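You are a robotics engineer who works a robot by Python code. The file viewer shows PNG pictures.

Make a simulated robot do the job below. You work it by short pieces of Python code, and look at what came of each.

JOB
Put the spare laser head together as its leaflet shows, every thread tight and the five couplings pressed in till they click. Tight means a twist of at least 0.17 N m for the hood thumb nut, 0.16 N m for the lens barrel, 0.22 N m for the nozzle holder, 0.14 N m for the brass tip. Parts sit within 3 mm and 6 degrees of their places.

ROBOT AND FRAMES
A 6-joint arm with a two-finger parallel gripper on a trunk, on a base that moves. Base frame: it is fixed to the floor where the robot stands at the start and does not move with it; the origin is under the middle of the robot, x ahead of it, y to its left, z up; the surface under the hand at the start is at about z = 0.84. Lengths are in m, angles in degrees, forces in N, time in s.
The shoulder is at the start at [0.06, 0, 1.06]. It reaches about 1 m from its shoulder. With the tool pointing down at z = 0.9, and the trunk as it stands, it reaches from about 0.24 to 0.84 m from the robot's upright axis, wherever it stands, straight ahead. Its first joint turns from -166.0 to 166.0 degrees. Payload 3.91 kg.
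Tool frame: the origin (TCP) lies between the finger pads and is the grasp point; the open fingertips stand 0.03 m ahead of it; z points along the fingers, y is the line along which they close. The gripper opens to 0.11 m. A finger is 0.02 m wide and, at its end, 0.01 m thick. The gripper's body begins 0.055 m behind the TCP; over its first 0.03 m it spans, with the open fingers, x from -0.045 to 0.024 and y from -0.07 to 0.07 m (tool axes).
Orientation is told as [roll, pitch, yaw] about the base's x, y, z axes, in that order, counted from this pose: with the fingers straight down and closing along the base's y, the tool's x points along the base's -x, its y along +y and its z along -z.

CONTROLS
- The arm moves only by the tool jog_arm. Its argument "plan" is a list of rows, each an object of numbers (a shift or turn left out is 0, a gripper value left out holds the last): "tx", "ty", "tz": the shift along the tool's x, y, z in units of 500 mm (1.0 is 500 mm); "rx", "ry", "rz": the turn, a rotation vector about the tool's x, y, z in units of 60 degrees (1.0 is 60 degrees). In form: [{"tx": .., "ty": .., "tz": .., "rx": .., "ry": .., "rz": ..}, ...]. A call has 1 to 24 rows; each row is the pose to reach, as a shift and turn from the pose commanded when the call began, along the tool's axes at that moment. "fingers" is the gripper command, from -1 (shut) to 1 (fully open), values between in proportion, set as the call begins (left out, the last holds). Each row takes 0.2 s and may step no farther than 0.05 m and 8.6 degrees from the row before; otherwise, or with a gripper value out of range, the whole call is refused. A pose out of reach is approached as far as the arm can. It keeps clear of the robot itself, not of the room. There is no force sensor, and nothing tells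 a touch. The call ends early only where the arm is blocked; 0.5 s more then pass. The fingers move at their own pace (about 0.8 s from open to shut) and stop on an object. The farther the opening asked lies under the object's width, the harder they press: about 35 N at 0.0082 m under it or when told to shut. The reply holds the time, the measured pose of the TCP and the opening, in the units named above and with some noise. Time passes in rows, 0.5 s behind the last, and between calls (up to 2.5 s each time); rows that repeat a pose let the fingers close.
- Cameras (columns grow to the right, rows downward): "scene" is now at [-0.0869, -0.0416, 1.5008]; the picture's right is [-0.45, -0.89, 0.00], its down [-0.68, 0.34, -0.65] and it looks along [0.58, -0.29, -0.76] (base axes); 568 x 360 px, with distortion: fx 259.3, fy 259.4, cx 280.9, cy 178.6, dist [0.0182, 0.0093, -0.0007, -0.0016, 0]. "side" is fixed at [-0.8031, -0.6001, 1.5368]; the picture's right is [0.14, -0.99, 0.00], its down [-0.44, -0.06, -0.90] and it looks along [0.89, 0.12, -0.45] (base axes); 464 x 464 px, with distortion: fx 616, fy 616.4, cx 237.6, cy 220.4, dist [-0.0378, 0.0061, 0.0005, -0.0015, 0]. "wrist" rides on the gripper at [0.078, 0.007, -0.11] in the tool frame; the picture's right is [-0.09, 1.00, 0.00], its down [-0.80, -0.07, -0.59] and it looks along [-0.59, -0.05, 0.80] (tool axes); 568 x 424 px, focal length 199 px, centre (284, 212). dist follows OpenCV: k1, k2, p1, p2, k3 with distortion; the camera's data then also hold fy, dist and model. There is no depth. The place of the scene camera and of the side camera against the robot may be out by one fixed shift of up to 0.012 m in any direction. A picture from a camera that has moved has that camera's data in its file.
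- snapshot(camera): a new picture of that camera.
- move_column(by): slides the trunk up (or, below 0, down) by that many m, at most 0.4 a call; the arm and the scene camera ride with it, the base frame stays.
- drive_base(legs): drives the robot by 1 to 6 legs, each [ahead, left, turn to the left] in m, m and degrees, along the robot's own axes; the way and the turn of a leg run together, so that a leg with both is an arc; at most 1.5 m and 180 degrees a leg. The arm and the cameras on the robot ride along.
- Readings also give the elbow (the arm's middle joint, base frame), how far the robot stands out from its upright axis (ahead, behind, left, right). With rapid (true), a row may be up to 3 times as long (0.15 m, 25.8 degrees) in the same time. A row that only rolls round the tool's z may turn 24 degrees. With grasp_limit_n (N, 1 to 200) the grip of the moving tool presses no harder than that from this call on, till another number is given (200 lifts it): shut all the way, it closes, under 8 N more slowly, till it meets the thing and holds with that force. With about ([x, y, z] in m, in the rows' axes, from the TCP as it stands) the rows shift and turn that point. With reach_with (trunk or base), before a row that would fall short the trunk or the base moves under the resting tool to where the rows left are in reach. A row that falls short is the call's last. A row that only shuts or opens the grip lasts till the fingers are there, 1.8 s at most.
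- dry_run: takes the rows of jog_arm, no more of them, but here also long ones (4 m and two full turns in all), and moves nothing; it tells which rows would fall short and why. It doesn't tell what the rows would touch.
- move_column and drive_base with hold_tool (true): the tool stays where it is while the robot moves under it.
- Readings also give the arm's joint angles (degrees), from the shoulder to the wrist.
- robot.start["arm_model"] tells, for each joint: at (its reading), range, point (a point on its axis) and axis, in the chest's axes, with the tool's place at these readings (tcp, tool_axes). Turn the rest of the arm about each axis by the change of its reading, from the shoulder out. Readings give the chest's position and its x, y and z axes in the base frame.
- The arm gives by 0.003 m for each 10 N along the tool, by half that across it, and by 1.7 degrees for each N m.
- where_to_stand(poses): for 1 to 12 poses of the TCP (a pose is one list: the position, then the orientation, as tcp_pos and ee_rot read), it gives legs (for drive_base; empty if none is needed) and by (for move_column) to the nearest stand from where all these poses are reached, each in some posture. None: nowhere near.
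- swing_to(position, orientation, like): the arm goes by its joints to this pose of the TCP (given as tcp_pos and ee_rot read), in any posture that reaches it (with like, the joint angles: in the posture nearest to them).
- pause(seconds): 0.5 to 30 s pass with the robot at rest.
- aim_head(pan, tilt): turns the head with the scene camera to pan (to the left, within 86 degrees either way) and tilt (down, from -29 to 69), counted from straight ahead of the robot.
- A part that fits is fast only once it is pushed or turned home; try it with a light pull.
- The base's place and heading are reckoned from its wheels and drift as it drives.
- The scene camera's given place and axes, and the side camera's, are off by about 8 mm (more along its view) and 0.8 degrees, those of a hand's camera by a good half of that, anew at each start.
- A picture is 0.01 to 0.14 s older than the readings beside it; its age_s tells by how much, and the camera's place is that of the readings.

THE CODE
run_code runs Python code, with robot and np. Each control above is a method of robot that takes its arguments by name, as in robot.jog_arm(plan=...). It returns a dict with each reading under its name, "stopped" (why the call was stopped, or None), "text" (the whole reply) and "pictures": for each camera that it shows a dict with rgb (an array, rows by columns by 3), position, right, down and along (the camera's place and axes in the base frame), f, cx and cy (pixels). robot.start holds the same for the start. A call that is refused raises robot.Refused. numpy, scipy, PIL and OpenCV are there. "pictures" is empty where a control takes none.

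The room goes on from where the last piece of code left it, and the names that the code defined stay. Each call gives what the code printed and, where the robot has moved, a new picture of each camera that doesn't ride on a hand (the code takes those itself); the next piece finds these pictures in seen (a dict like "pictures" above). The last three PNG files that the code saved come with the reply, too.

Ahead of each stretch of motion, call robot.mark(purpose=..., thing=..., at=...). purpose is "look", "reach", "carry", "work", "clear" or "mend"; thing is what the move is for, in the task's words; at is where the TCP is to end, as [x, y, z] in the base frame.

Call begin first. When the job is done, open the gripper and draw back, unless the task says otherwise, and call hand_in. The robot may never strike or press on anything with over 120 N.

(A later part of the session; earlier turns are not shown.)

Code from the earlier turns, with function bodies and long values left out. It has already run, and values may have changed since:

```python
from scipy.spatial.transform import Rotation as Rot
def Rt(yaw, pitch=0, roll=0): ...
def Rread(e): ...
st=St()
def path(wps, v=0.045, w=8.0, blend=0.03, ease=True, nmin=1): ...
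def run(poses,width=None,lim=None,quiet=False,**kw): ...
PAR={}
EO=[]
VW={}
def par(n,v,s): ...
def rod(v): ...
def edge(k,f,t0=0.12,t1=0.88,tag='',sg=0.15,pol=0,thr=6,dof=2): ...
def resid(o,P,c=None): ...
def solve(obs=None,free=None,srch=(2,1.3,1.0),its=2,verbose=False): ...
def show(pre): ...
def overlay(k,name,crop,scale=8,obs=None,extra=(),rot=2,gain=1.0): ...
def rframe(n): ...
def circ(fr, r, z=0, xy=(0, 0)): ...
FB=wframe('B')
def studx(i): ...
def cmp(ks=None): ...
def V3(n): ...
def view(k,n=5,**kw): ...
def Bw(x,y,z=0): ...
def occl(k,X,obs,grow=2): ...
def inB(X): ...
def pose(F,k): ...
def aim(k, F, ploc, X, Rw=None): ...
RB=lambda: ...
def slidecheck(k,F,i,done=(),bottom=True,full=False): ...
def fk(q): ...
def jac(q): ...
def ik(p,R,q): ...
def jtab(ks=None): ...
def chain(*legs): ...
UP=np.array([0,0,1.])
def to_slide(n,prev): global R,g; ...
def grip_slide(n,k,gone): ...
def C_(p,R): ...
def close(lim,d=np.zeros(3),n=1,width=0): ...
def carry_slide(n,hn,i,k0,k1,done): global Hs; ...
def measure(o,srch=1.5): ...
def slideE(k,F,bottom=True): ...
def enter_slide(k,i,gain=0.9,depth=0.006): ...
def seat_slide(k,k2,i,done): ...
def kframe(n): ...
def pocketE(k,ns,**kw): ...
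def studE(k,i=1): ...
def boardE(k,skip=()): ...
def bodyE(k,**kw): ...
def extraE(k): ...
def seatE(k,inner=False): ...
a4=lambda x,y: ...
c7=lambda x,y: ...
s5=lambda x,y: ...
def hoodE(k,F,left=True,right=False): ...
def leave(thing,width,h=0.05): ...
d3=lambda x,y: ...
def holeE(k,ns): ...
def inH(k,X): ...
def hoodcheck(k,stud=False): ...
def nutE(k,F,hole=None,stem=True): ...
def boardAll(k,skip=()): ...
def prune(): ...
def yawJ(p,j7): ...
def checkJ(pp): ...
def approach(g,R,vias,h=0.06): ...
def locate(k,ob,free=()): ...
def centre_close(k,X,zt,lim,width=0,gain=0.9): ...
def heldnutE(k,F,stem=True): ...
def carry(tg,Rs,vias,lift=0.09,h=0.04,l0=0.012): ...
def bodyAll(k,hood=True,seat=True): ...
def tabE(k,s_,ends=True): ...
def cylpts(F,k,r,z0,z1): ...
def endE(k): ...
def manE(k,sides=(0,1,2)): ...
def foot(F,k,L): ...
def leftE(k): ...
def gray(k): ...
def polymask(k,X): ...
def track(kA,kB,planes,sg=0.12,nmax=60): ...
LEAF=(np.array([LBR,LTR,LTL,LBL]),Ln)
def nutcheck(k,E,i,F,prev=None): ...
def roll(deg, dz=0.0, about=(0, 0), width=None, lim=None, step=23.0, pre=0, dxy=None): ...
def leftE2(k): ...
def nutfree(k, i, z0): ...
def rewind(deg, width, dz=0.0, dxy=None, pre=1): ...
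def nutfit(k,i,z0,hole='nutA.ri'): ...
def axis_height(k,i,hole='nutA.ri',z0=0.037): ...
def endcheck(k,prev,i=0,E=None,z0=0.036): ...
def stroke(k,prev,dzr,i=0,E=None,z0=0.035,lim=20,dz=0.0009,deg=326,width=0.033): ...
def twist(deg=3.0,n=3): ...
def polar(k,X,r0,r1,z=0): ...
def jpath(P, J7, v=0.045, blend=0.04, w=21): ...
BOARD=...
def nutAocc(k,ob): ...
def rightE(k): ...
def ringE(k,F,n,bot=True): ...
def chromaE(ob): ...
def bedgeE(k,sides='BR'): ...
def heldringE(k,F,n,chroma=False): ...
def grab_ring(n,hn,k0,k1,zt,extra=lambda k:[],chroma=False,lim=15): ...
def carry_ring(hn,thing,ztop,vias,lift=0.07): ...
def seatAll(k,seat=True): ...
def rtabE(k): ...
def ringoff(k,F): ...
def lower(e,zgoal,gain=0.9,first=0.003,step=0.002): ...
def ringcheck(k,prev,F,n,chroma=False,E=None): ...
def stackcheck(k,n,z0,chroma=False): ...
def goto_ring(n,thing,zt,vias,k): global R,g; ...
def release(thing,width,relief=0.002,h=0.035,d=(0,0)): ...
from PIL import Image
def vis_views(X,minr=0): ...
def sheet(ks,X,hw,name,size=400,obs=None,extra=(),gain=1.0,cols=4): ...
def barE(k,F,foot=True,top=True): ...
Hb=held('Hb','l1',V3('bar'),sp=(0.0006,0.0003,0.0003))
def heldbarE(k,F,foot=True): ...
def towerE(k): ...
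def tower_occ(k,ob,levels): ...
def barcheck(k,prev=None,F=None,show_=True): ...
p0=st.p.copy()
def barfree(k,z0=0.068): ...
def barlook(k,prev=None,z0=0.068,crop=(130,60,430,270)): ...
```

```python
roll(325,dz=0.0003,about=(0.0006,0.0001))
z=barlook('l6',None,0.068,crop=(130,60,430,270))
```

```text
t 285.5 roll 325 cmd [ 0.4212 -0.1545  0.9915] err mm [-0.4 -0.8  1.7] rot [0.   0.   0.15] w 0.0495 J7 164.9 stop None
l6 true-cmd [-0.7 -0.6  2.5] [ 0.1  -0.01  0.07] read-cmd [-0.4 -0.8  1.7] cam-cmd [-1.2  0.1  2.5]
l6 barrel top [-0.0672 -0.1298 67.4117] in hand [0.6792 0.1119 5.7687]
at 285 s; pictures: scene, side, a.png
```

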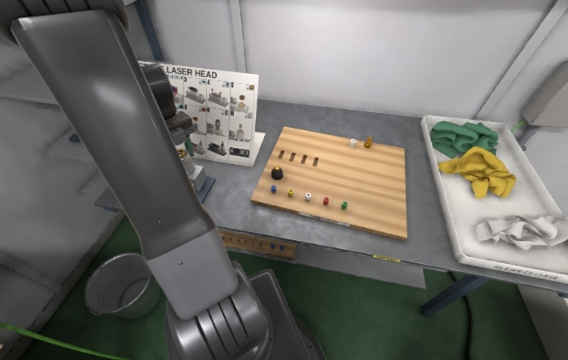

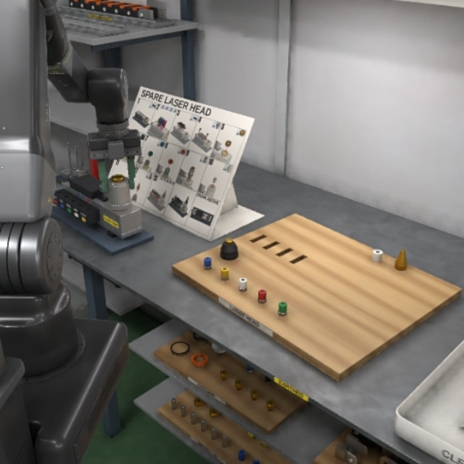

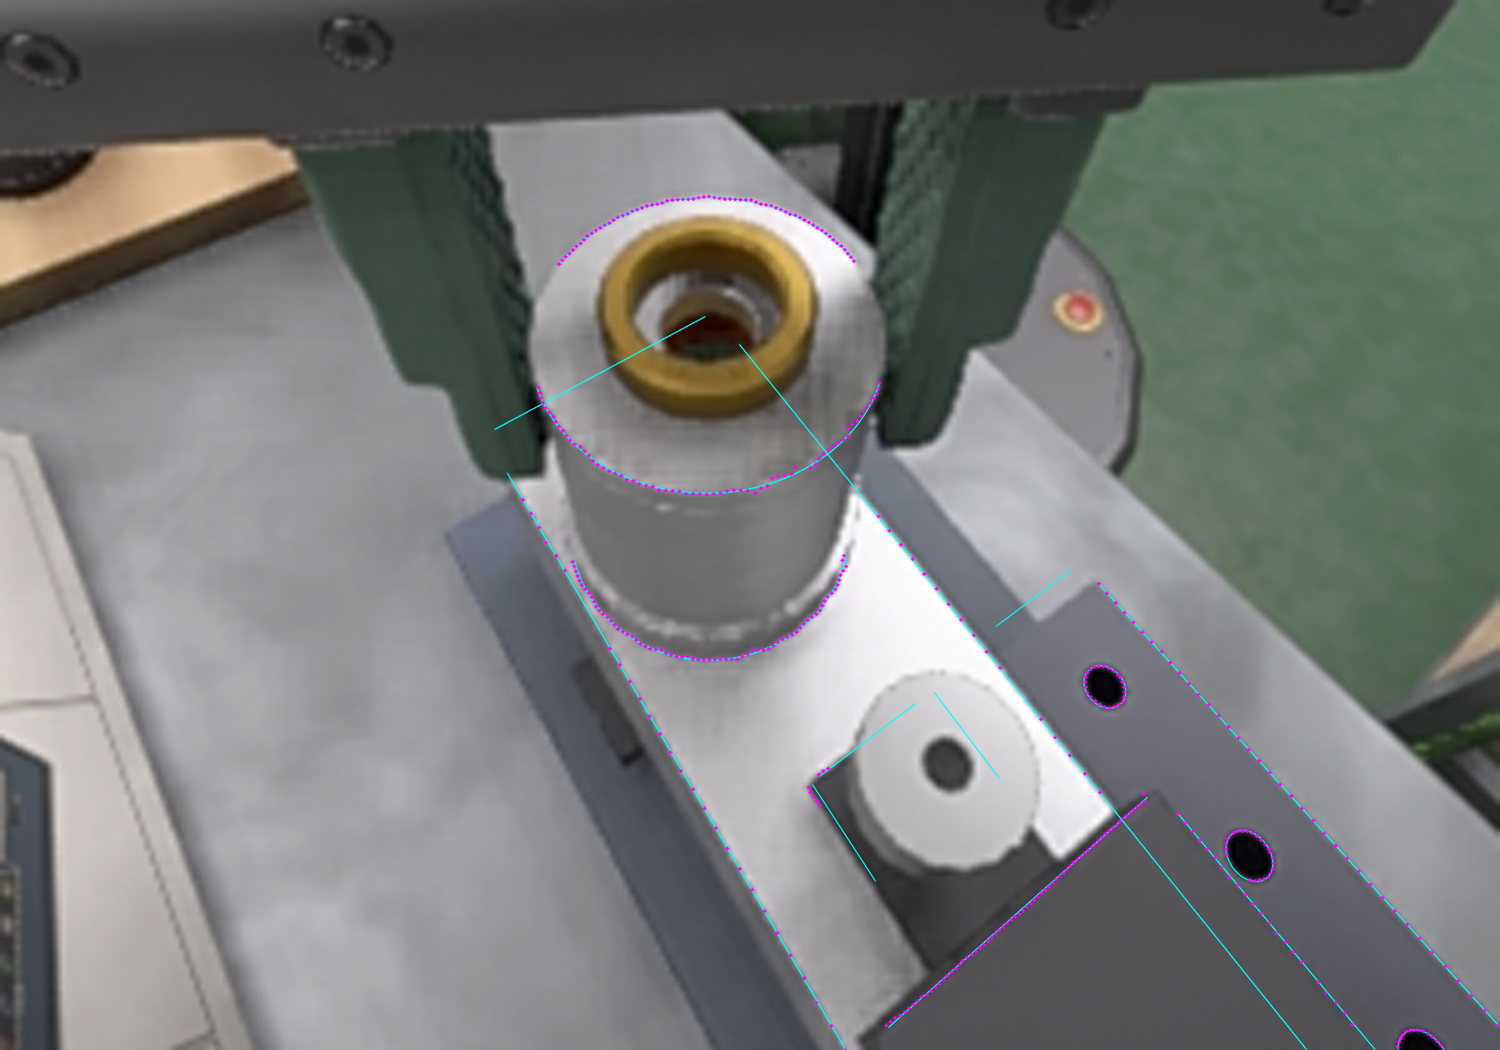

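```python
def barstroke(k,prev,dzr,dz=0.0014,lim=18,deg=326,z0=0.066,dxy=None):
    rewind(deg,0.060,dz=dzr,pre=1,dxy=dxy)
    roll(deg,dz=dz,width=0,lim=lim,pre=2)
    return barlook(k,prev,z0)
z=barstroke('l7','l6',-0.0015,dxy=st.R@np.array([0.0005,0.0001,0]))
```

```text
t 289.1 rewind cmd [ 0.4217 -0.1544  0.993 ] err mm [-1.1  0.5 -0. ] w 0.0592 J7 -161.0 stop None
t 293.5 roll 326 cmd [ 0.4217 -0.1544  0.9916] err mm [ 0.2 -1.1 -0.4] rot [-0.05 -0.13  0.05] w 0.0494 J7 165.1 stop None
l7 true-cmd [-1.5 -0.9 -0.3] [-0.   -0.18 -0.02] read-cmd [ 0.2 -1.1 -0.4] cam-cmd [-1.4  0.7 -0.3]
l7 barrel top [-0.0315 -0.2003 66.6425] in hand [1.0042 0.105  3.813 ]
at 294 s; pictures: scene, side, a.png
```

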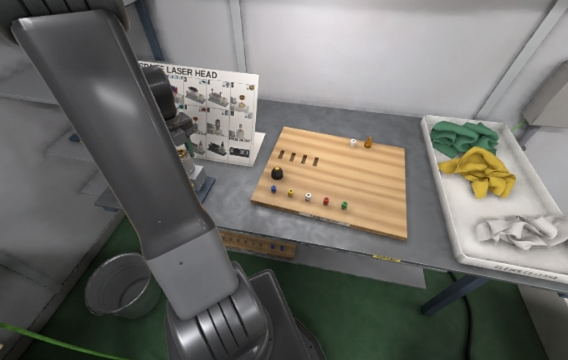

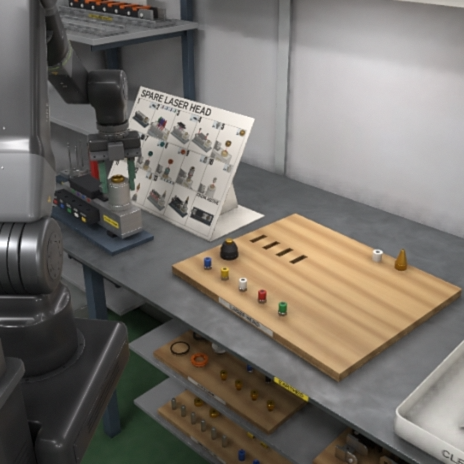

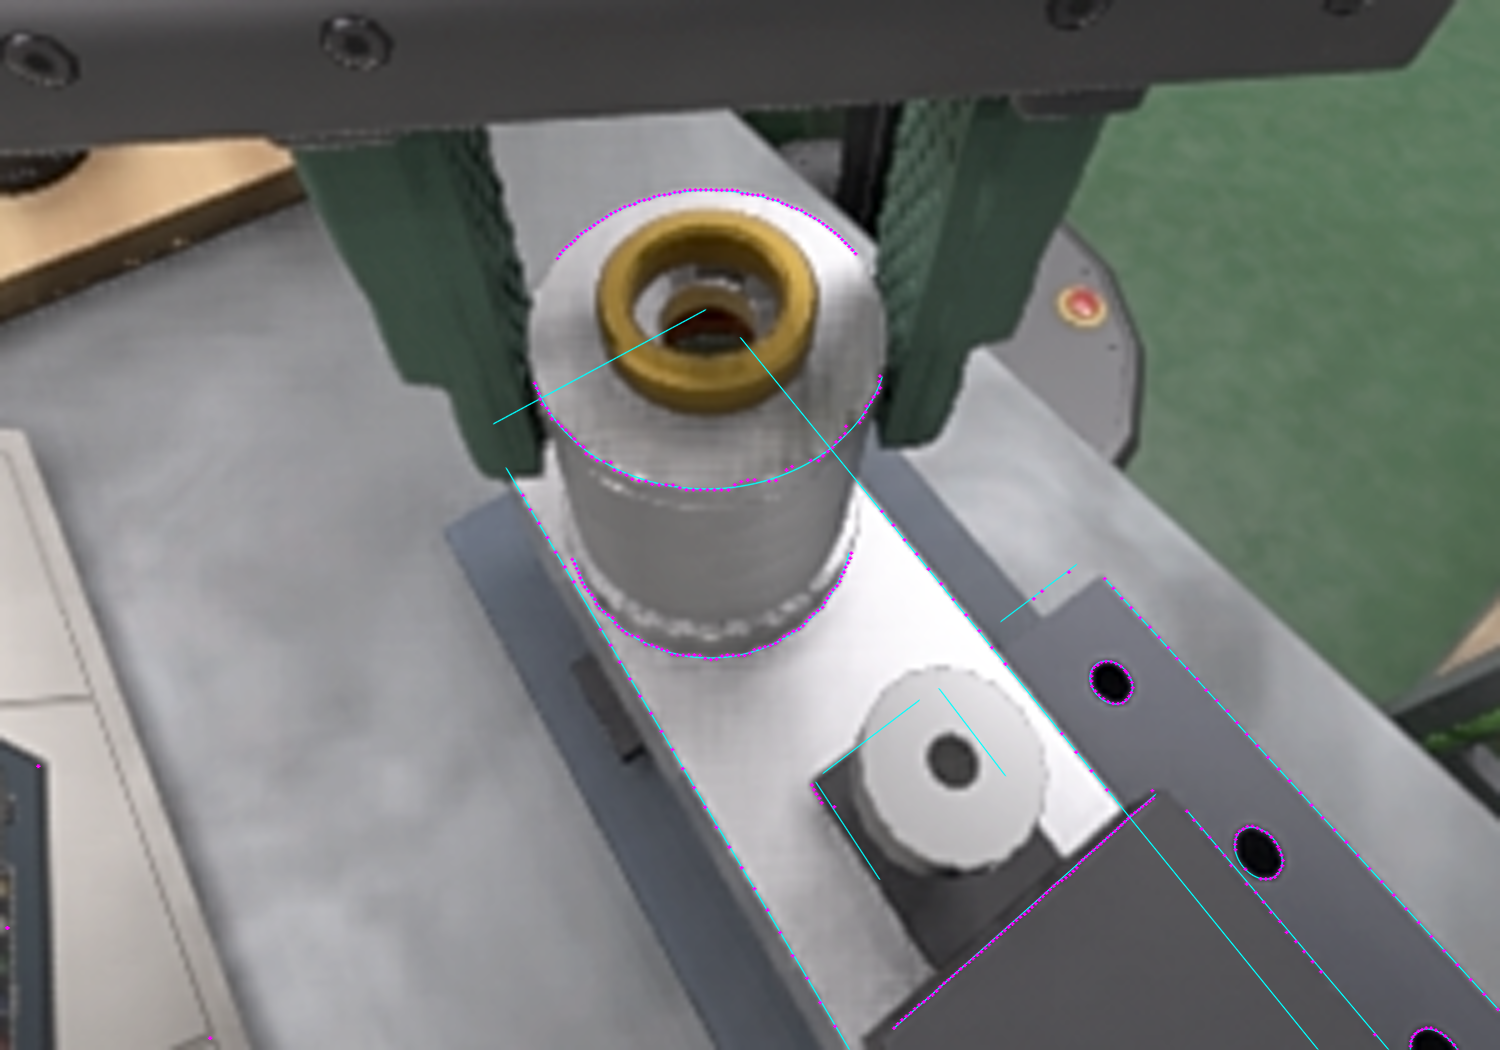

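```python
z=barstroke('l8','l7',-0.0004,dz=0.0012,dxy=st.R@np.array([0.0007,0.0001,0]),z0=0.0655)
```

```text
t 297.6 rewind cmd [ 0.4224 -0.1542  0.992 ] err mm [-0.6 -0.7  0.1] w 0.0598 J7 -161.7 stop None
t 302.3 roll 326 cmd [ 0.4224 -0.1542  0.9908] err mm [-0.7 -0.8  1. ] rot [0.05 0.13 0.05] w 0.0495 J7 164.9 stop None
l8 true-cmd [-1.7 -1.   1.1] [0.09 0.13 0.03] read-cmd [-0.7 -0.8  1. ] cam-cmd [-2.4  0.6  1.2]
l8 barrel top [-0.0554 -0.1739 65.7103] in hand [0.5679 0.0502 5.3332]
at 302 s; pictures: scene, side, a.png
```

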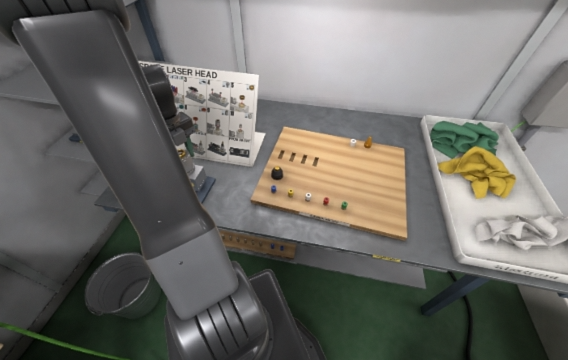

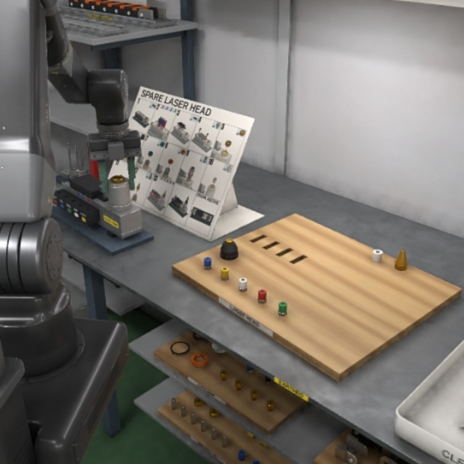

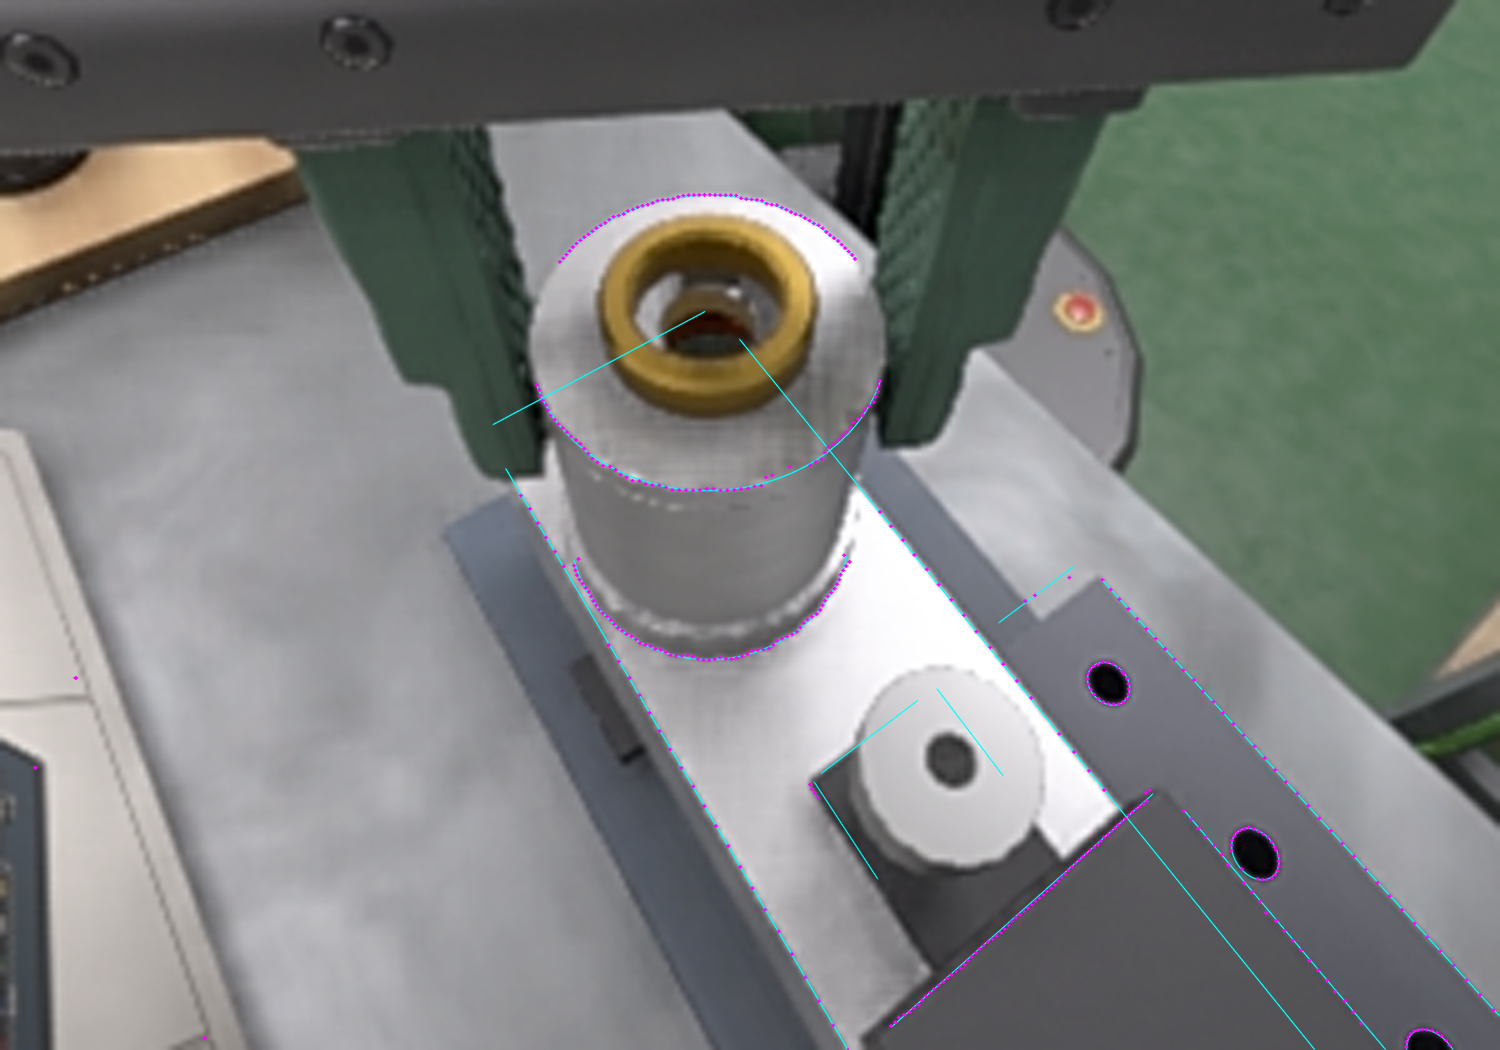

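```python
z=barstroke('l9','l8',-0.0003,dz=0.0009,z0=0.0648)
```

```text
t 306.4 rewind cmd [ 0.4224 -0.1542  0.9911] err mm [-1.4 -1.   0.6] w 0.0594 J7 -161.4 stop None
t 311.2 roll 326 cmd [ 0.4224 -0.1542  0.9902] err mm [-2.1 -0.8  0.6] rot [0.24 0.21 0.15] w 0.0494 J7 164.5 stop None
l9 true-cmd [-1.3 -0.4  0.4] [0.31 0.19 0.17] read-cmd [-2.1 -0.8  0.6] cam-cmd [-2.5  0.4 -0.4]
l9 barrel top [-0.0447  0.2453 65.4488] in hand [-0.2139  0.0773  4.3179]
at 311 s; pictures: scene, side, a.png
```

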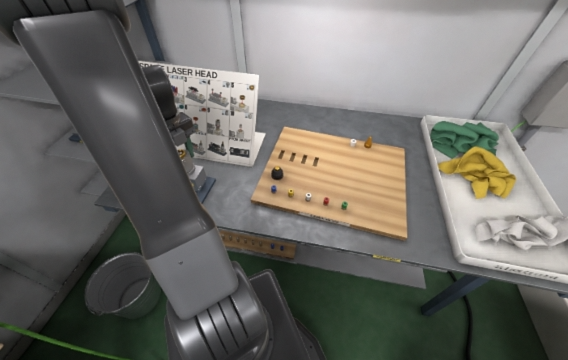

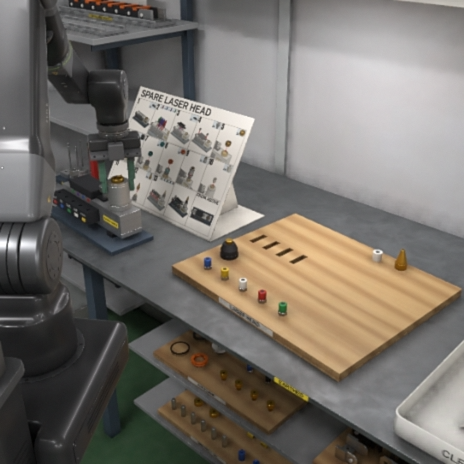

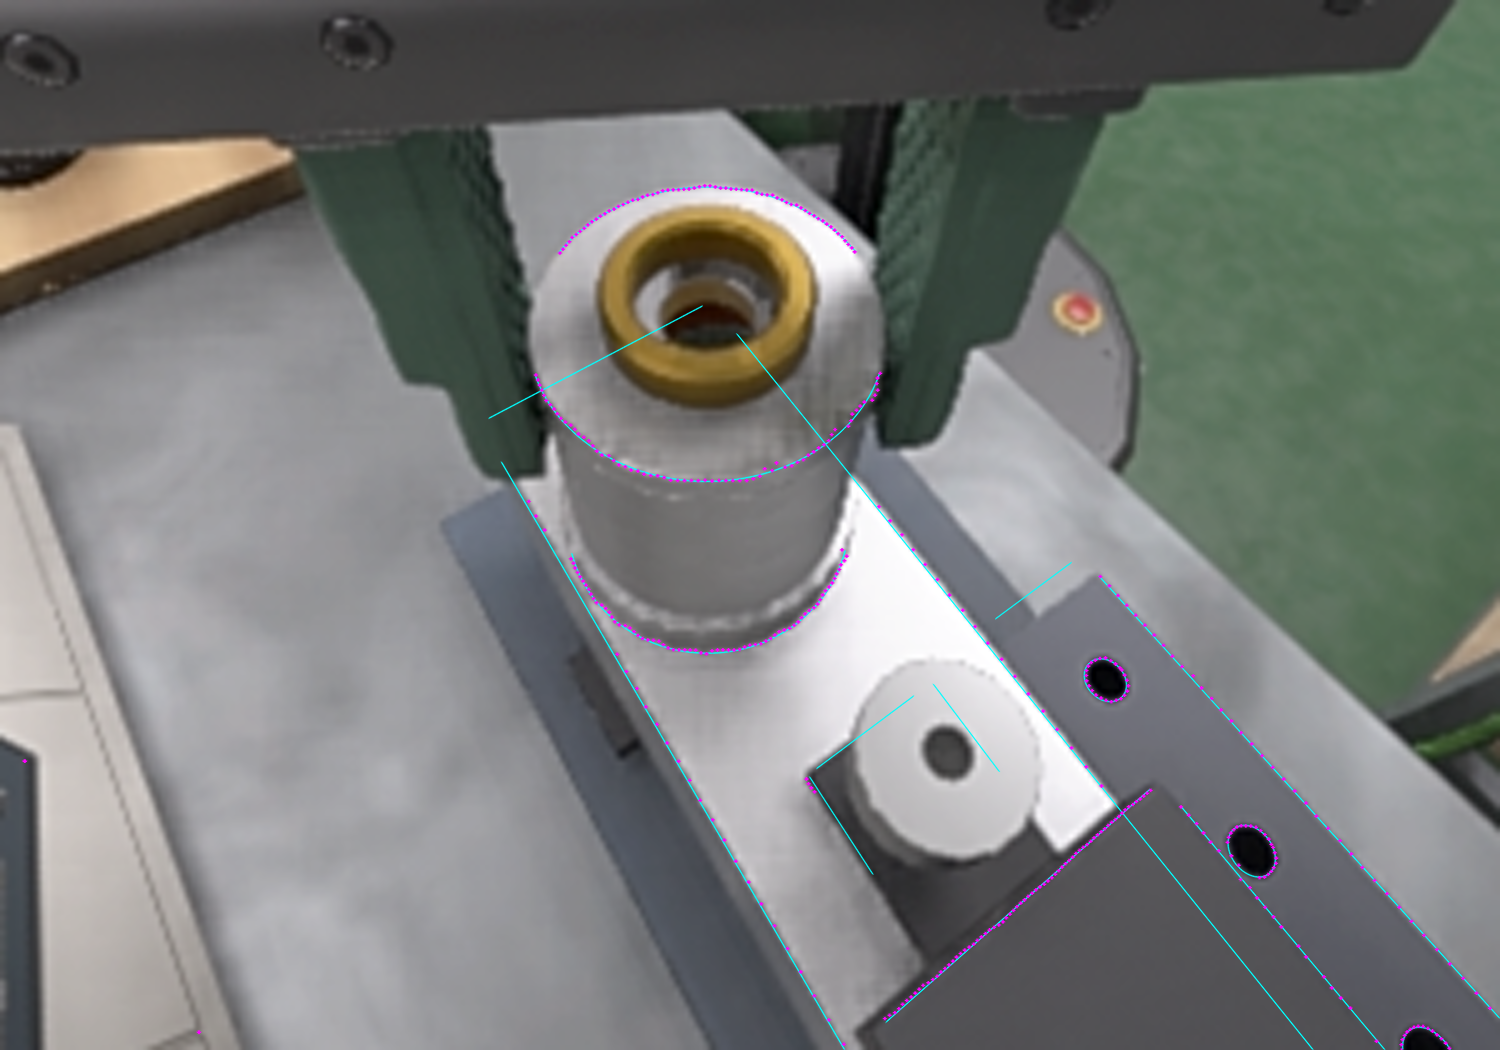

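```python
def barz(k,z0,parts=(0,1,2)):
    n='Bz'+k; X=Bw('B.c',0,z0)
    for a,v,sg in zip('xyz',X,(1e-6,1e-6,.003)): par(n+'.'+a,v,sg)
    ho=heldbarE(k,rframe(n)); solve([ho[i] for i in parts],lambda m:m.startswith(n+'.'),srch=(2,1)); EO[:]=[o for o in EO if not any(o is h for h in ho)]
    return round(inB(V3(n))[2]*1e3,2)
for k,z0 in zip(['l5','l6','l7','l8','l9'],[.069,.0675,.0666,.0657,.065]): print(k,barz(k,z0),barz(k,z0,(0,)),barz(k,z0,(1,)),barz(k,z0,(2,)))
```

```text
l5 68.85 68.3 68.95 67.9
l6 67.38 67.17 67.42 67.55
l7 66.54 66.19 66.6 66.66
l8 65.65 65.33 65.7 65.75
l9 65.66 65.73 65.62 66.63
at 311 s; pictures: none, as the robot has not moved
```

```python
def reloc(k):
    sv={n:PAR[n] for n in PAR if n.startswith(k+'.')}
    ob=towerE(k)+[edge(k,circ(FB,'nutA.ri',0.0341,(studx(1),0)),0,0.98,'nh',pol=1,dof=3)]; tower_occ(k,ob,[(.0275,0,.072)])
    solve(ob,lambda m:m.startswith(k+'.'),srch=(2,1.5,1)); cmp([k]); print([(o['tag'],round(float(np.median(resid(o,PAR))),2)) for o in ob if o['t'] is not None])
    print('  z',barz(k,.0655),barz(k,.0655,(0,)),barz(k,.0655,(1,)),barz(k,.0655,(2,)))
    EO[:]=[o for o in EO if not any(o is h for h in ob)]; PAR.update(sv)
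for k in['l7','l8','l9']: reloc(k)
a=overlay('l8',None,(0,0,568,424),1.6,obs=[]);b=overlay('l9',None,(0,0,568,424),1.6,obs=[])
Image.fromarray(np.hstack([a,b])).save('a.png')
```

```text
l7 true-cmd [-1.3 -0.9 -0. ] [-0.06 -0.15  0.03] read-cmd [ 0.2 -1.1 -0.4] cam-cmd [-1.5  0.5 -0.2]
[('hole1', -0.14), ('hole2', -0.04), ('hole3', 0.01), ('hole4', 0.11), ('top1', -0.01), ('top3', -0.2), ('man_f', 0.03), ('man_r', -0.22), ('hd1', 0.15), ('hd2', 0.22), ('hd3', 0.05), ('ht_s', -1.29), ('nh', -0.22)]
  z 66.61 65.98 66.71 66.38
l8 true-cmd [-1.6 -0.9  1.1] [0.07 0.15 0.07] read-cmd [-0.7 -0.8  1. ] cam-cmd [-2.4  0.5  1.2]
[('hole1', -0.1), ('hole2', -0.13), ('hole3', 0.01), ('hole4', 0.09), ('top1', -0.05), ('top3', -0.05), ('man_f', 0.06), ('man_r', -0.01), ('hd1', 0.17), ('hd2', 0.34), ('hd3', 0.14), ('tab_eb', 0.21), ('ht_s', -1.18), ('nh', -0.27)]
  z 65.49 65.05 65.56 65.38
l9 true-cmd [-1.  -0.5  0.6] [0.28 0.17 0.33] read-cmd [-2.1 -0.8  0.6] cam-cmd [-2.3  0.2 -0.4]
[('hole1', -0.04), ('hole2', -0.16), ('hole3', 0.01), ('hole4', 0.11), ('top1', -0.15), ('top3', 0.03), ('man_f', 0.09), ('hd1', 0.09), ('hd2', 0.12), ('hd3', 0.17), ('tab_eb', 0.44), ('ht_s', -1.13), ('nh', -0.25)]
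  z 65.41 65.21 65.44 65.78
at 311 s; pictures: a.png
```

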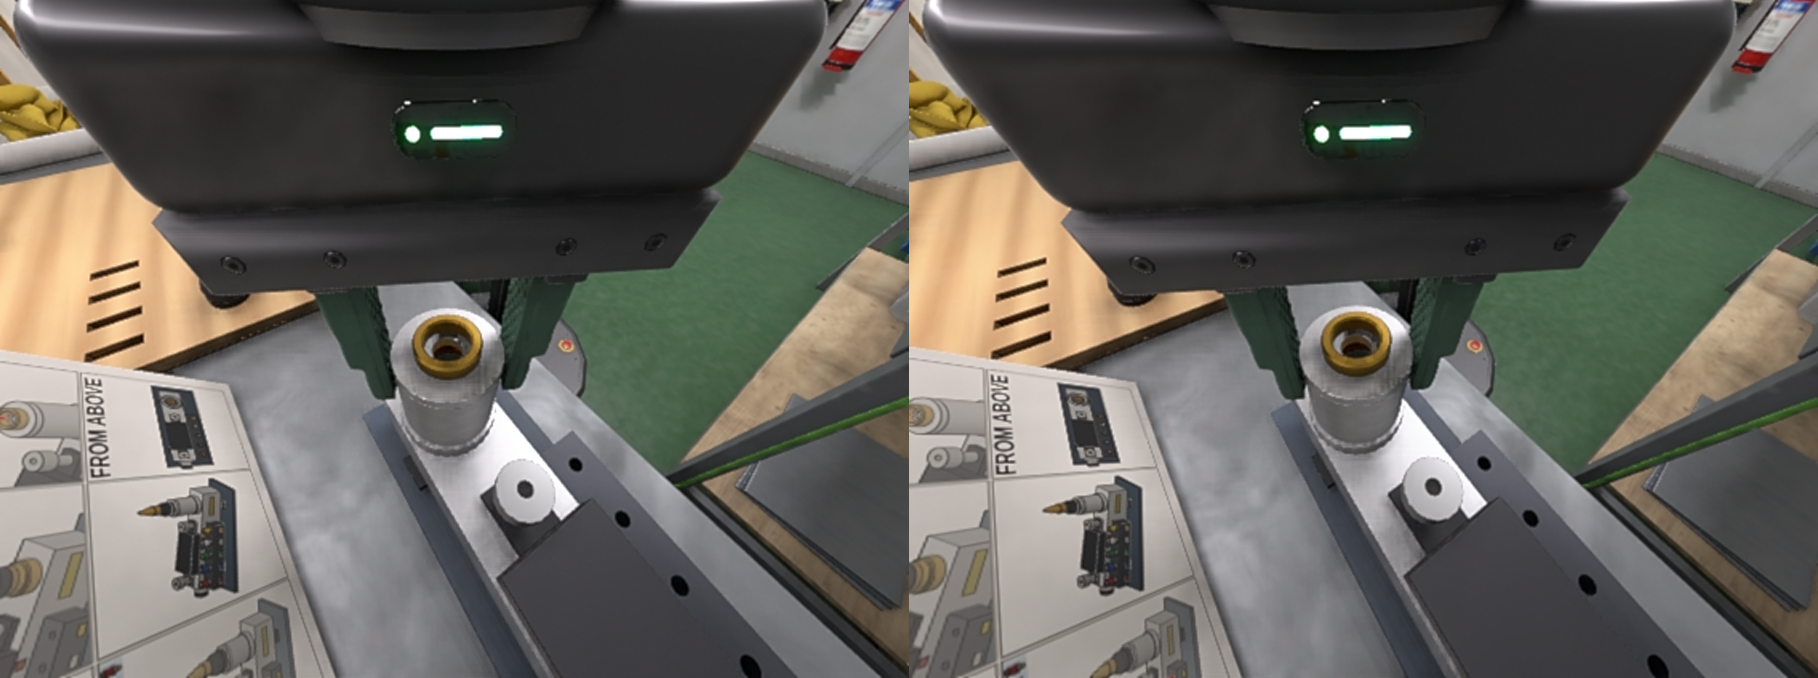

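```python
sv=dict(PAR); n0=len(EO)
def bodyonly(k):
    ob=towerE(k)+[edge(k,circ(FB,'nutA.ri',0.0341,(studx(1),0)),0,0.98,'nh',pol=1,dof=3)]; tower_occ(k,ob,[(.0275,0,.072)])
    ob=[o for o in ob if o['tag']!='ht_s']
    solve(ob,lambda m:m.startswith(k+'.'),srch=(2,1.5,1)); return ob
for ka,kb in[('l7','l8'),('l8','l9')]:
    bodyonly(ka); ob=bodyonly(kb); cmp([ka,kb])
    tr=track(ka,kb,[LEAF,BOARD]); print([len(o['t'])//2 for o in tr],[np.round(resid(o,PAR).reshape(-1,2).mean(0),2) for o in tr])
    solve(tr,lambda m:m.startswith(kb+'.'),srch=(1,1)); cmp([kb]); print([np.round(resid(o,PAR).reshape(-1,2).std(0),2) for o in tr])
    print([(o['tag'],round(float(np.median(resid(o,PAR))),2)) for o in ob if o['t'] is not None])
del EO[n0:]; PAR.update(sv)
```

```text
l7 true-cmd [-1.3 -0.9 -0. ] [-0.06 -0.15  0.04] read-cmd [ 0.2 -1.1 -0.4] cam-cmd [-1.5  0.5 -0.2]
l8 true-cmd [-1.6 -0.9  1.1] [0.07 0.15 0.07] read-cmd [-0.7 -0.8  1. ] cam-cmd [-2.4  0.5  1.2]
[52, 12] [array([ 0.53, -0.04]), array([ 0.63, -0.02])]
l8 true-cmd [-1.7 -0.9  1.3] [0.01 0.06 0.12] read-cmd [-0.7 -0.8  1. ] cam-cmd [-2.2  0.3  1.1]
[array([0.06, 0.07]), array([0.2 , 0.17])]
[('hole1', -0.27), ('hole2', -0.2), ('hole3', -0.04), ('hole4', 0.13), ('top1', -0.11), ('top3', -0.01), ('man_f', -0.06), ('man_r', 0.15), ('hd1', -0.05), ('hd2', 0.19), ('hd3', 0.32), ('tab_eb', 0.35), ('nh', -0.27)]
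l8 true-cmd [-1.6 -0.9  1.1] [0.07 0.15 0.07] read-cmd [-0.7 -0.8  1. ] cam-cmd [-2.4  0.5  1.2]
l9 true-cmd [-0.9 -0.5  0.6] [0.28 0.17 0.34] read-cmd [-2.1 -0.8  0.6] cam-cmd [-2.3  0.2 -0.4]
[47, 13] [array([-0.94,  0.83]), array([-0.9 ,  0.49])]
l9 true-cmd [-1.3 -0.2  0.6] [0.27 0.22 0.24] read-cmd [-2.1 -0.8  0.6] cam-cmd [-2.5  0.3 -0.4]
[array([0.11, 0.06]), array([0.25, 0.17])]
[('hole1', -0.17), ('hole2', -0.26), ('hole3', -0.16), ('hole4', 0.07), ('top1', -0.63), ('top3', 0.6), ('man_f', -0.26), ('hd1', -0.37), ('hd2', 0.16), ('hd3', 0.77), ('tab_eb', 0.45), ('nh', -0.33)]
at 311 s; pictures: none, as the robot has not moved
```

```python
rewind(10,0.056,dz=-0.0003,pre=1)
r=close(28)
print('before',np.round(Rot.from_matrix(Rread(r['ee_rot'])@st.R.T).as_rotvec(degrees=True),2))
view('l10'); 
twist(6,3)
view('l11')
n0=len(EO)
for k in['l10','l11']: bodyonly(k); cmp([k]); VW[k]['contact']=True; print(barz(k,.0655))
tr=track('l10','l11',[LEAF,BOARD]); print([np.round(resid(o,PAR).reshape(-1,2).mean(0),2) for o in tr])
del EO[n0:]
```

```text
t 312.5 rewind cmd [ 0.4224 -0.1542  0.9905] err mm [-0.3 -1.   1.2] w 0.0565 J7 154.9 stop None
t 313.2 cmd [ 0.4224 -0.1542  0.9905] err mm [-1.1 -0.4 -0.9] rot [0.11 0.19 0.05] w 0.0496 J7 154.8 stop None
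before [0.11 0.19 0.05]
t 314.1 twist lag [0.04 0.36 0.85] err [-1.  -0.4 -0.8] w 0.05 J7 160.0 None
l10 true-cmd [-1.6 -0.6 -0.1] [0.15 0.22 0.21] read-cmd [-1.1 -0.4 -0.9] cam-cmd [-2.7 -0.3 -0.6]
64.83
l11 true-cmd [-1.6 -0.6  0.5] [0.11 0.36 1.04] read-cmd [-1.  -0.4 -0.8] cam-cmd [-1.5  0.1  0.2]
65.61
[array([-0.29, -1.1 ]), array([ 2.19, -1.35])]
at 314 s; pictures: scene, side
```

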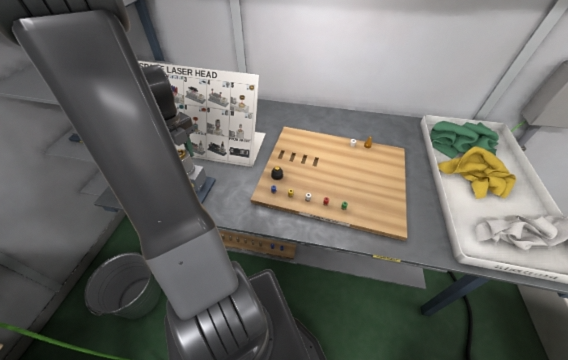

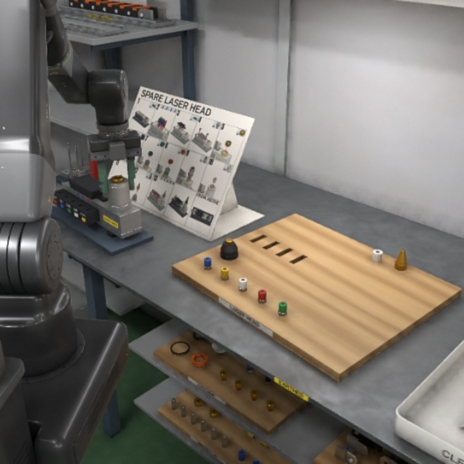

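```python
show('ceramic')
for n,X in[('cer',V3('ceramic')),('holder',V3('p_holder')-0.02*UP),('tip',V3('p_tip')-0.02*UP)]:
    print(n,[(a[0],float(a[1]),a[2].tolist()) for a in vis_views(X) if a[1]<0.27])
sheet(['o0','t0','d2','a0','k0','d1','d0','side'],V3('ceramic')-0.01*UP,0.025,'a.png')
sheet(['o0','t0','d2','a0','k0','d1','d0','side'],V3('p_tip')-0.022*UP,0.04,'b.png')
sheet(['p0','r0','n0','n1','m0','b0','b1','side'],V3('p_holder')-0.02*UP,0.04,'c.png',gain=1.5)
```

```text
ceramic.x=370.05(0.26) ceramic.y=-739.40(0.26) ceramic.z=878.92(0.26) ceramic.ri=4.76(0.03)
cer [('u0', 0.209, [52.0, 13.0]), ('u1', 0.208, [55.0, 15.0]), ('d0', 0.268, [152.0, 181.0]), ('d1', 0.22, [103.0, 221.0]), ('d2', 0.204, [22.0, 121.0]), ('d3', 0.204, [25.0, 122.0]), ('a0', 0.215, [231.0, 264.0]), ('a1', 0.212, [231.0, 264.0]), ('t0', 0.167, [218.0, 209.0]), ('t1', 0.168, [216.0, 213.0]), ('o0', 0.153, [153.0, 124.0]), ('o1', 0.152, [150.0, 123.0])]
holder [('g0', 0.238, [391.0, 227.0]), ('g1', 0.239, [389.0, 226.0]), ('p0', 0.197, [415.0, 146.0]), ('p1', 0.197, [412.0, 147.0]), ('u0', 0.266, [381.0, 253.0]), ('u1', 0.267, [381.0, 254.0]), ('r0', 0.213, [398.0, 194.0]), ('r1', 0.215, [399.0, 192.0]), ('n0', 0.202, [171.0, 207.0]), ('n1', 0.201, [171.0, 209.0])]
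tip [('d0', 0.258, [109.0, 132.0]), ('d1', 0.21, [27.0, 161.0]), ('a0', 0.177, [204.0, 227.0]), ('a1', 0.176, [203.0, 226.0]), ('t0', 0.145, [178.0, 143.0]), ('t1', 0.144, [175.0, 148.0])]
Traceback (most recent call last):
  File "code117", line 5, in <module>
    sheet(['o0','t0','d2','a0','k0','d1','d0','side'],V3('p_tip')-0.022*UP,0.04,'b.png')
    ~~~~~^^^^^^^^^^^^^^^^^^^^^^^^^^^^^^^^^^^^^^^^^^^^^^^^^^^^^^^^^^^^^^^^^^^^^^^^^^^^^^^
  File "code99", line 15, in sheet
    im=overlay(k,None,np.int32(around(k,X,h)),scale=size/(2*h),obs=[] if obs is None else obs,extra=extra,gain=gain)
  File "code13", line 113, in overlay
    im=cv2.resize(im,None,fx=scale,fy=scale,interpolation=cv2.INTER_CUBIC); c=ctx(PAR,k)
cv2.error: OpenCV(4.12.0) /io/opencv/modules/imgproc/src/resize.cpp:4208: error: (-215:Assertion failed) !ssize.empty() in function 'resize'
at 314 s; pictures: a.png
```

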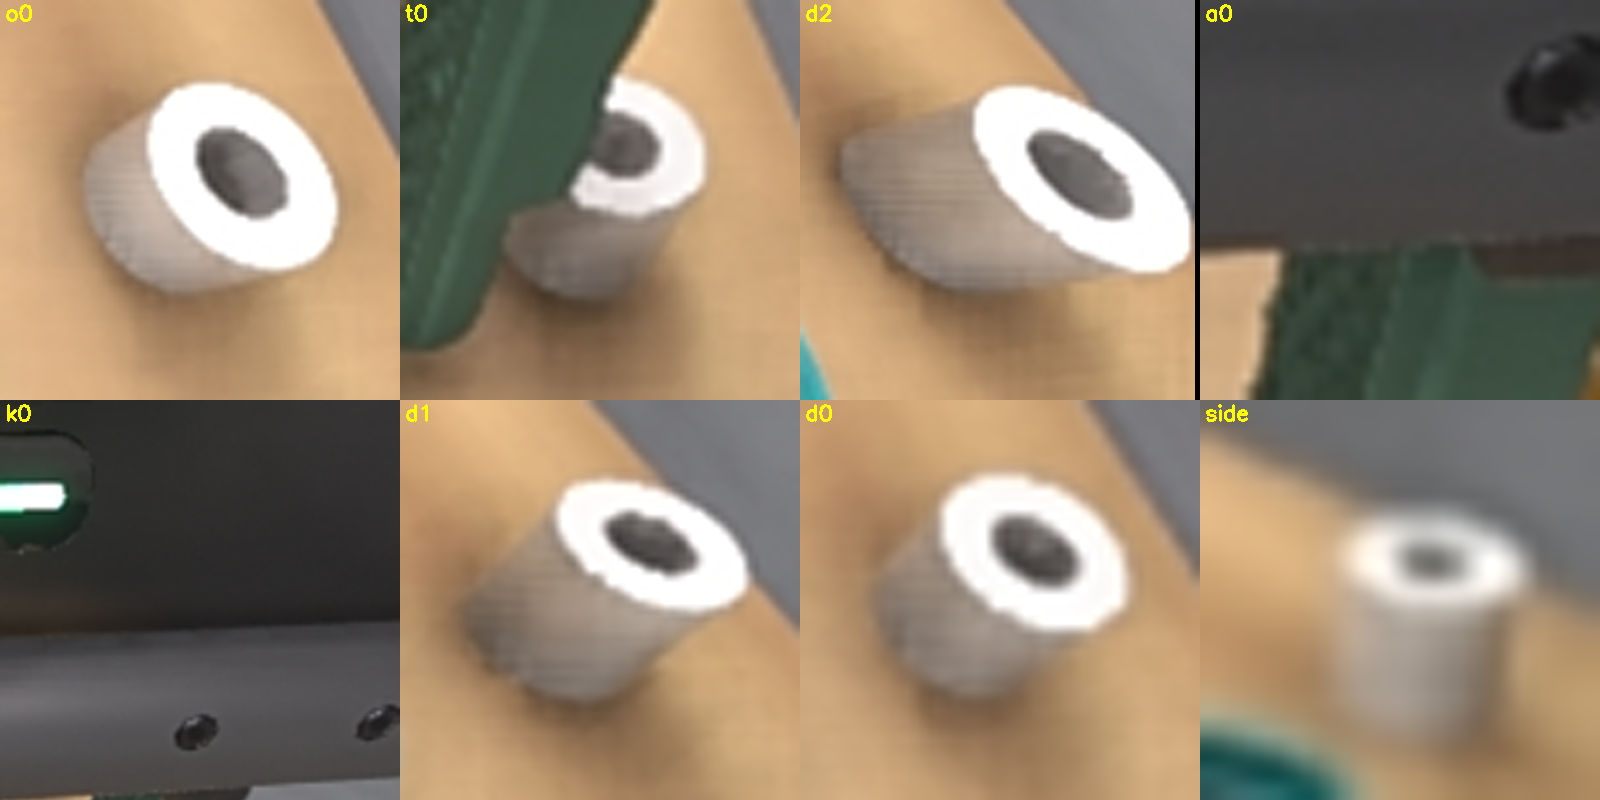

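```python
FC=rframe('ceramic'); par('ceramic.ro',0.0098,0.002); par('ceramic.h',0.020,0.0005)
def cerE(k,F): return [edge(k,circ(F,'ceramic.ro'),0,0.98,'cer_o',sg=0.2,dof=3)]
ob=sum([cerE(k,FC) for k in['o0','d2','d1','d0']],[]); solve(ob,lambda n:n=='ceramic.ro',srch=(3,2,1)); show('ceramic')
ex=[circ(FC,'ceramic.ro'),circ(FC,'ceramic.ro',-0.02)]
sheet(['o0','d2','d1','d0'],V3('ceramic')-0.01*UP,0.025,'a.png',extra=ex)
sheet(['t0','a0','d0','side'],V3('p_tip')-0.022*UP,0.04,'b.png')
sheet(['p0','r0','n0','g0','b0','l9','u0','side'],V3('p_holder')-0.02*UP,0.04,'c.png',gain=1.5)
```

```text
ceramic.x=370.05(0.26) ceramic.y=-739.40(0.26) ceramic.z=878.92(0.26) ceramic.ri=4.76(0.03) ceramic.ro=10.08(0.05) ceramic.h=20.00(0.00)
at 314 s; pictures: a.png, b.png, c.png
```

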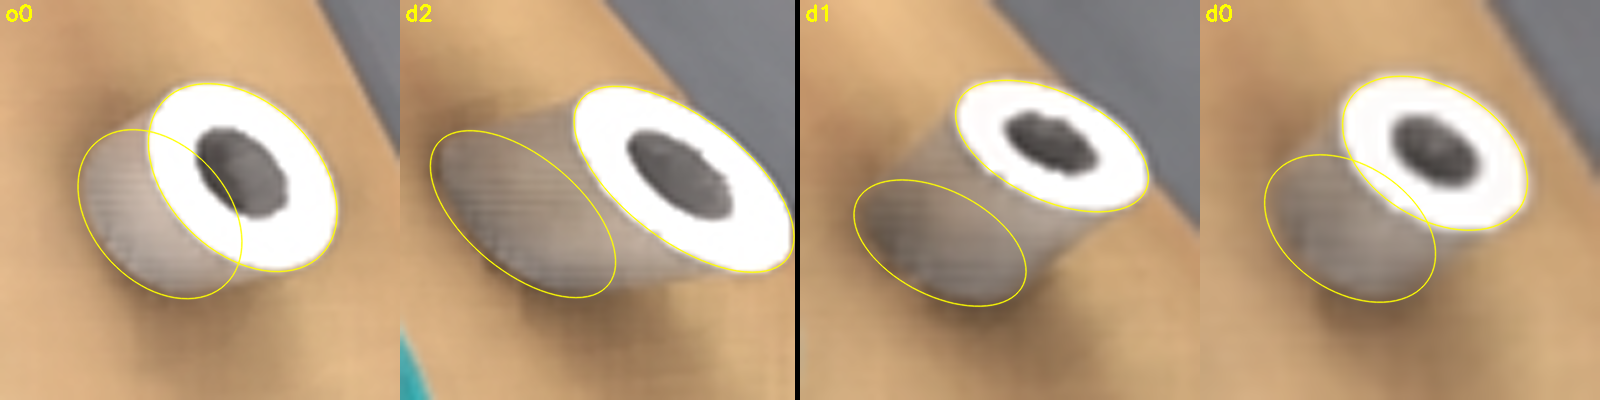

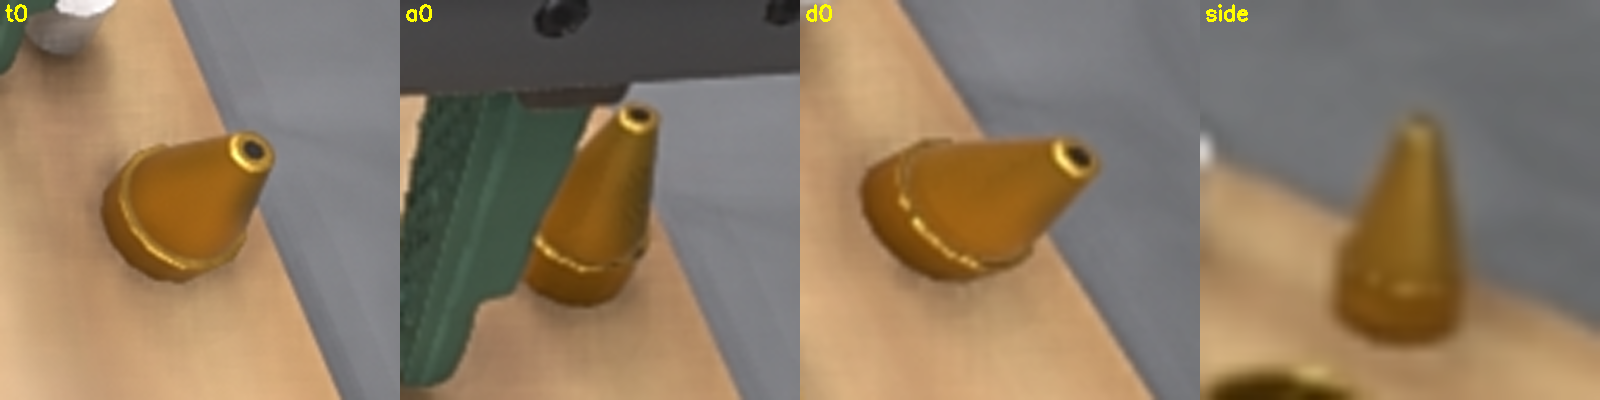

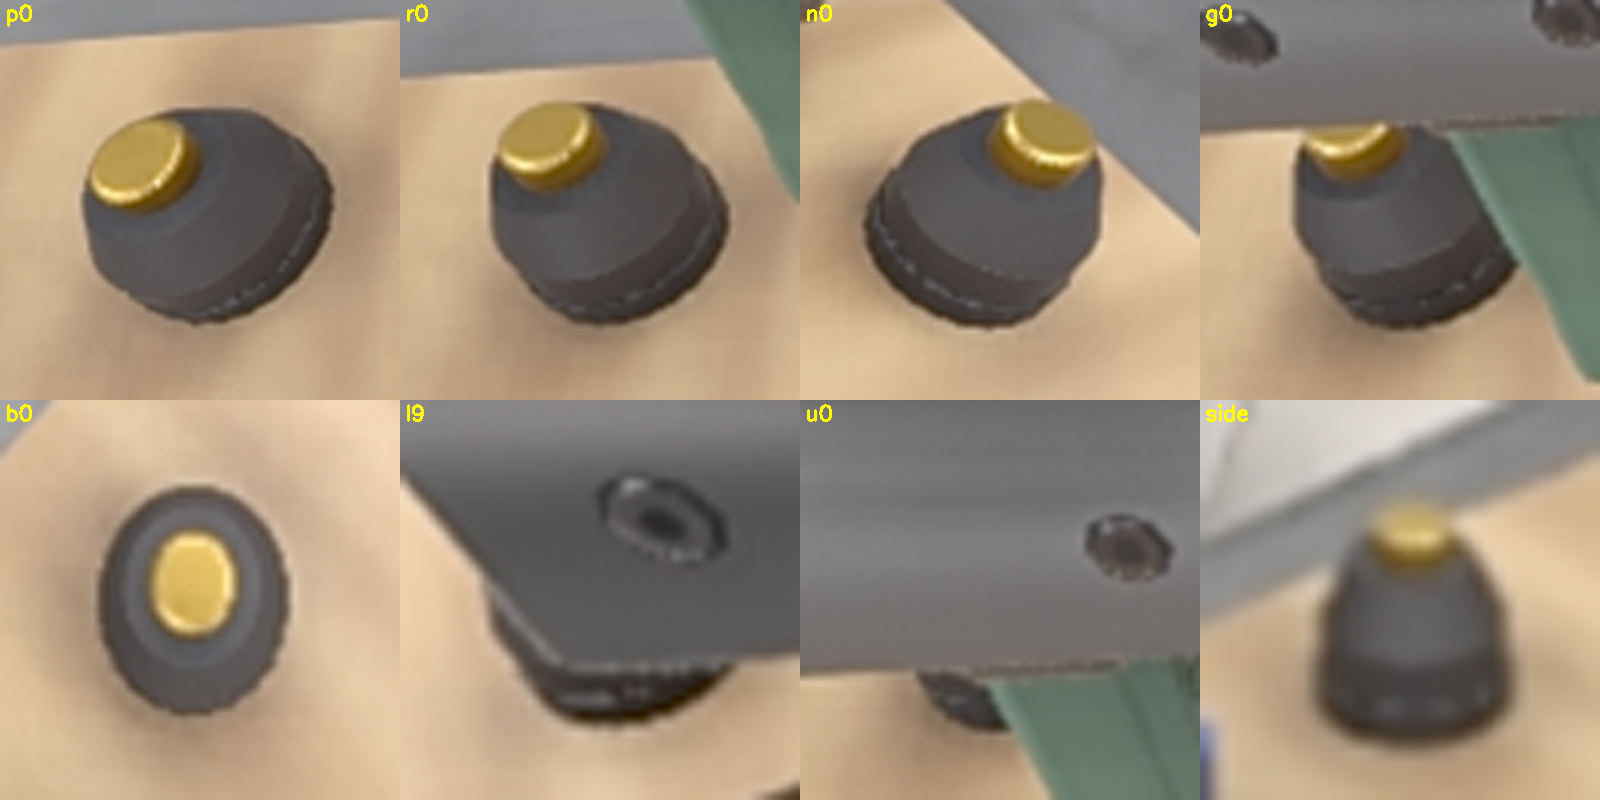

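```python
p0=st.p.copy()
robot.mark(purpose='clear',thing='lens barrel',at=(p0+0.05*UP).tolist())
Rr=lambda d:st.R@rod([0,0,np.radians(d)])
run([(p0+0.0005*UP,Rr(-0.4)),(p0+0.001*UP,Rr(-0.8)),(p0+0.006*UP,Rr(-3)),(p0+0.027*UP,Rr(-11)),(p0+0.05*UP,Rr(-19))],width=0.062)
g=V3('ceramic')+0.021*UP; R=Rt(51.3); j=-(51.3-yawJ(g,0)); print(j)
robot.mark(purpose='reach',thing='ceramic insert',at=g.tolist())
j0=st.last['joint angles'][-1]
pp=chain(lambda:jpath([[0.375,-0.30,1.055],[0.355,-0.48,1.03],C_(g+0.065*UP,R)[0],C_(g+0.016*UP,R)[0]],[j0-62,j0-140,j,j]),lambda:path([C_(g,R)],v=0.008,ease=False))
checkJ(pp)
for p,R_ in pp: print(np.round(p,3),np.round(np.degrees(np.arctan2(-R_[1,0],-R_[0,0])),1))
```

```text
t 315.6 cmd [ 0.4224 -0.1542  1.0405] err mm [-0.7  0.8  1.1] rot [0.   0.   0.15] w 0.0619 J7 142.0 stop None
-100.2453263870462
rows 18 J7 -100.0 132.0 J3 min 35.0
[ 0.414 -0.179  1.043] -126.8
[ 0.401 -0.219  1.047] -114.6
[ 0.388 -0.26   1.051] -102.4
[ 0.377 -0.302  1.053] -90.1
[ 0.37  -0.344  1.049] -76.5
[ 0.365 -0.386  1.043] -63.1
[ 0.361 -0.429  1.037] -49.6
[ 0.357 -0.471  1.031] -36.2
[ 0.357 -0.513  1.022] -22.5
[ 0.359 -0.555  1.011] -8.9
[ 0.362 -0.597  1.001] 4.7
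[ 0.364 -0.638  0.99 ] 18.4
[ 0.367 -0.68   0.979] 32.0
[ 0.369 -0.722  0.968] 45.8
[ 0.371 -0.739  0.933] 51.3
[ 0.371 -0.739  0.916] 51.3
[ 0.371 -0.739  0.908] 51.3
[ 0.371 -0.739  0.9  ] 51.3
at 316 s; pictures: scene, side
```

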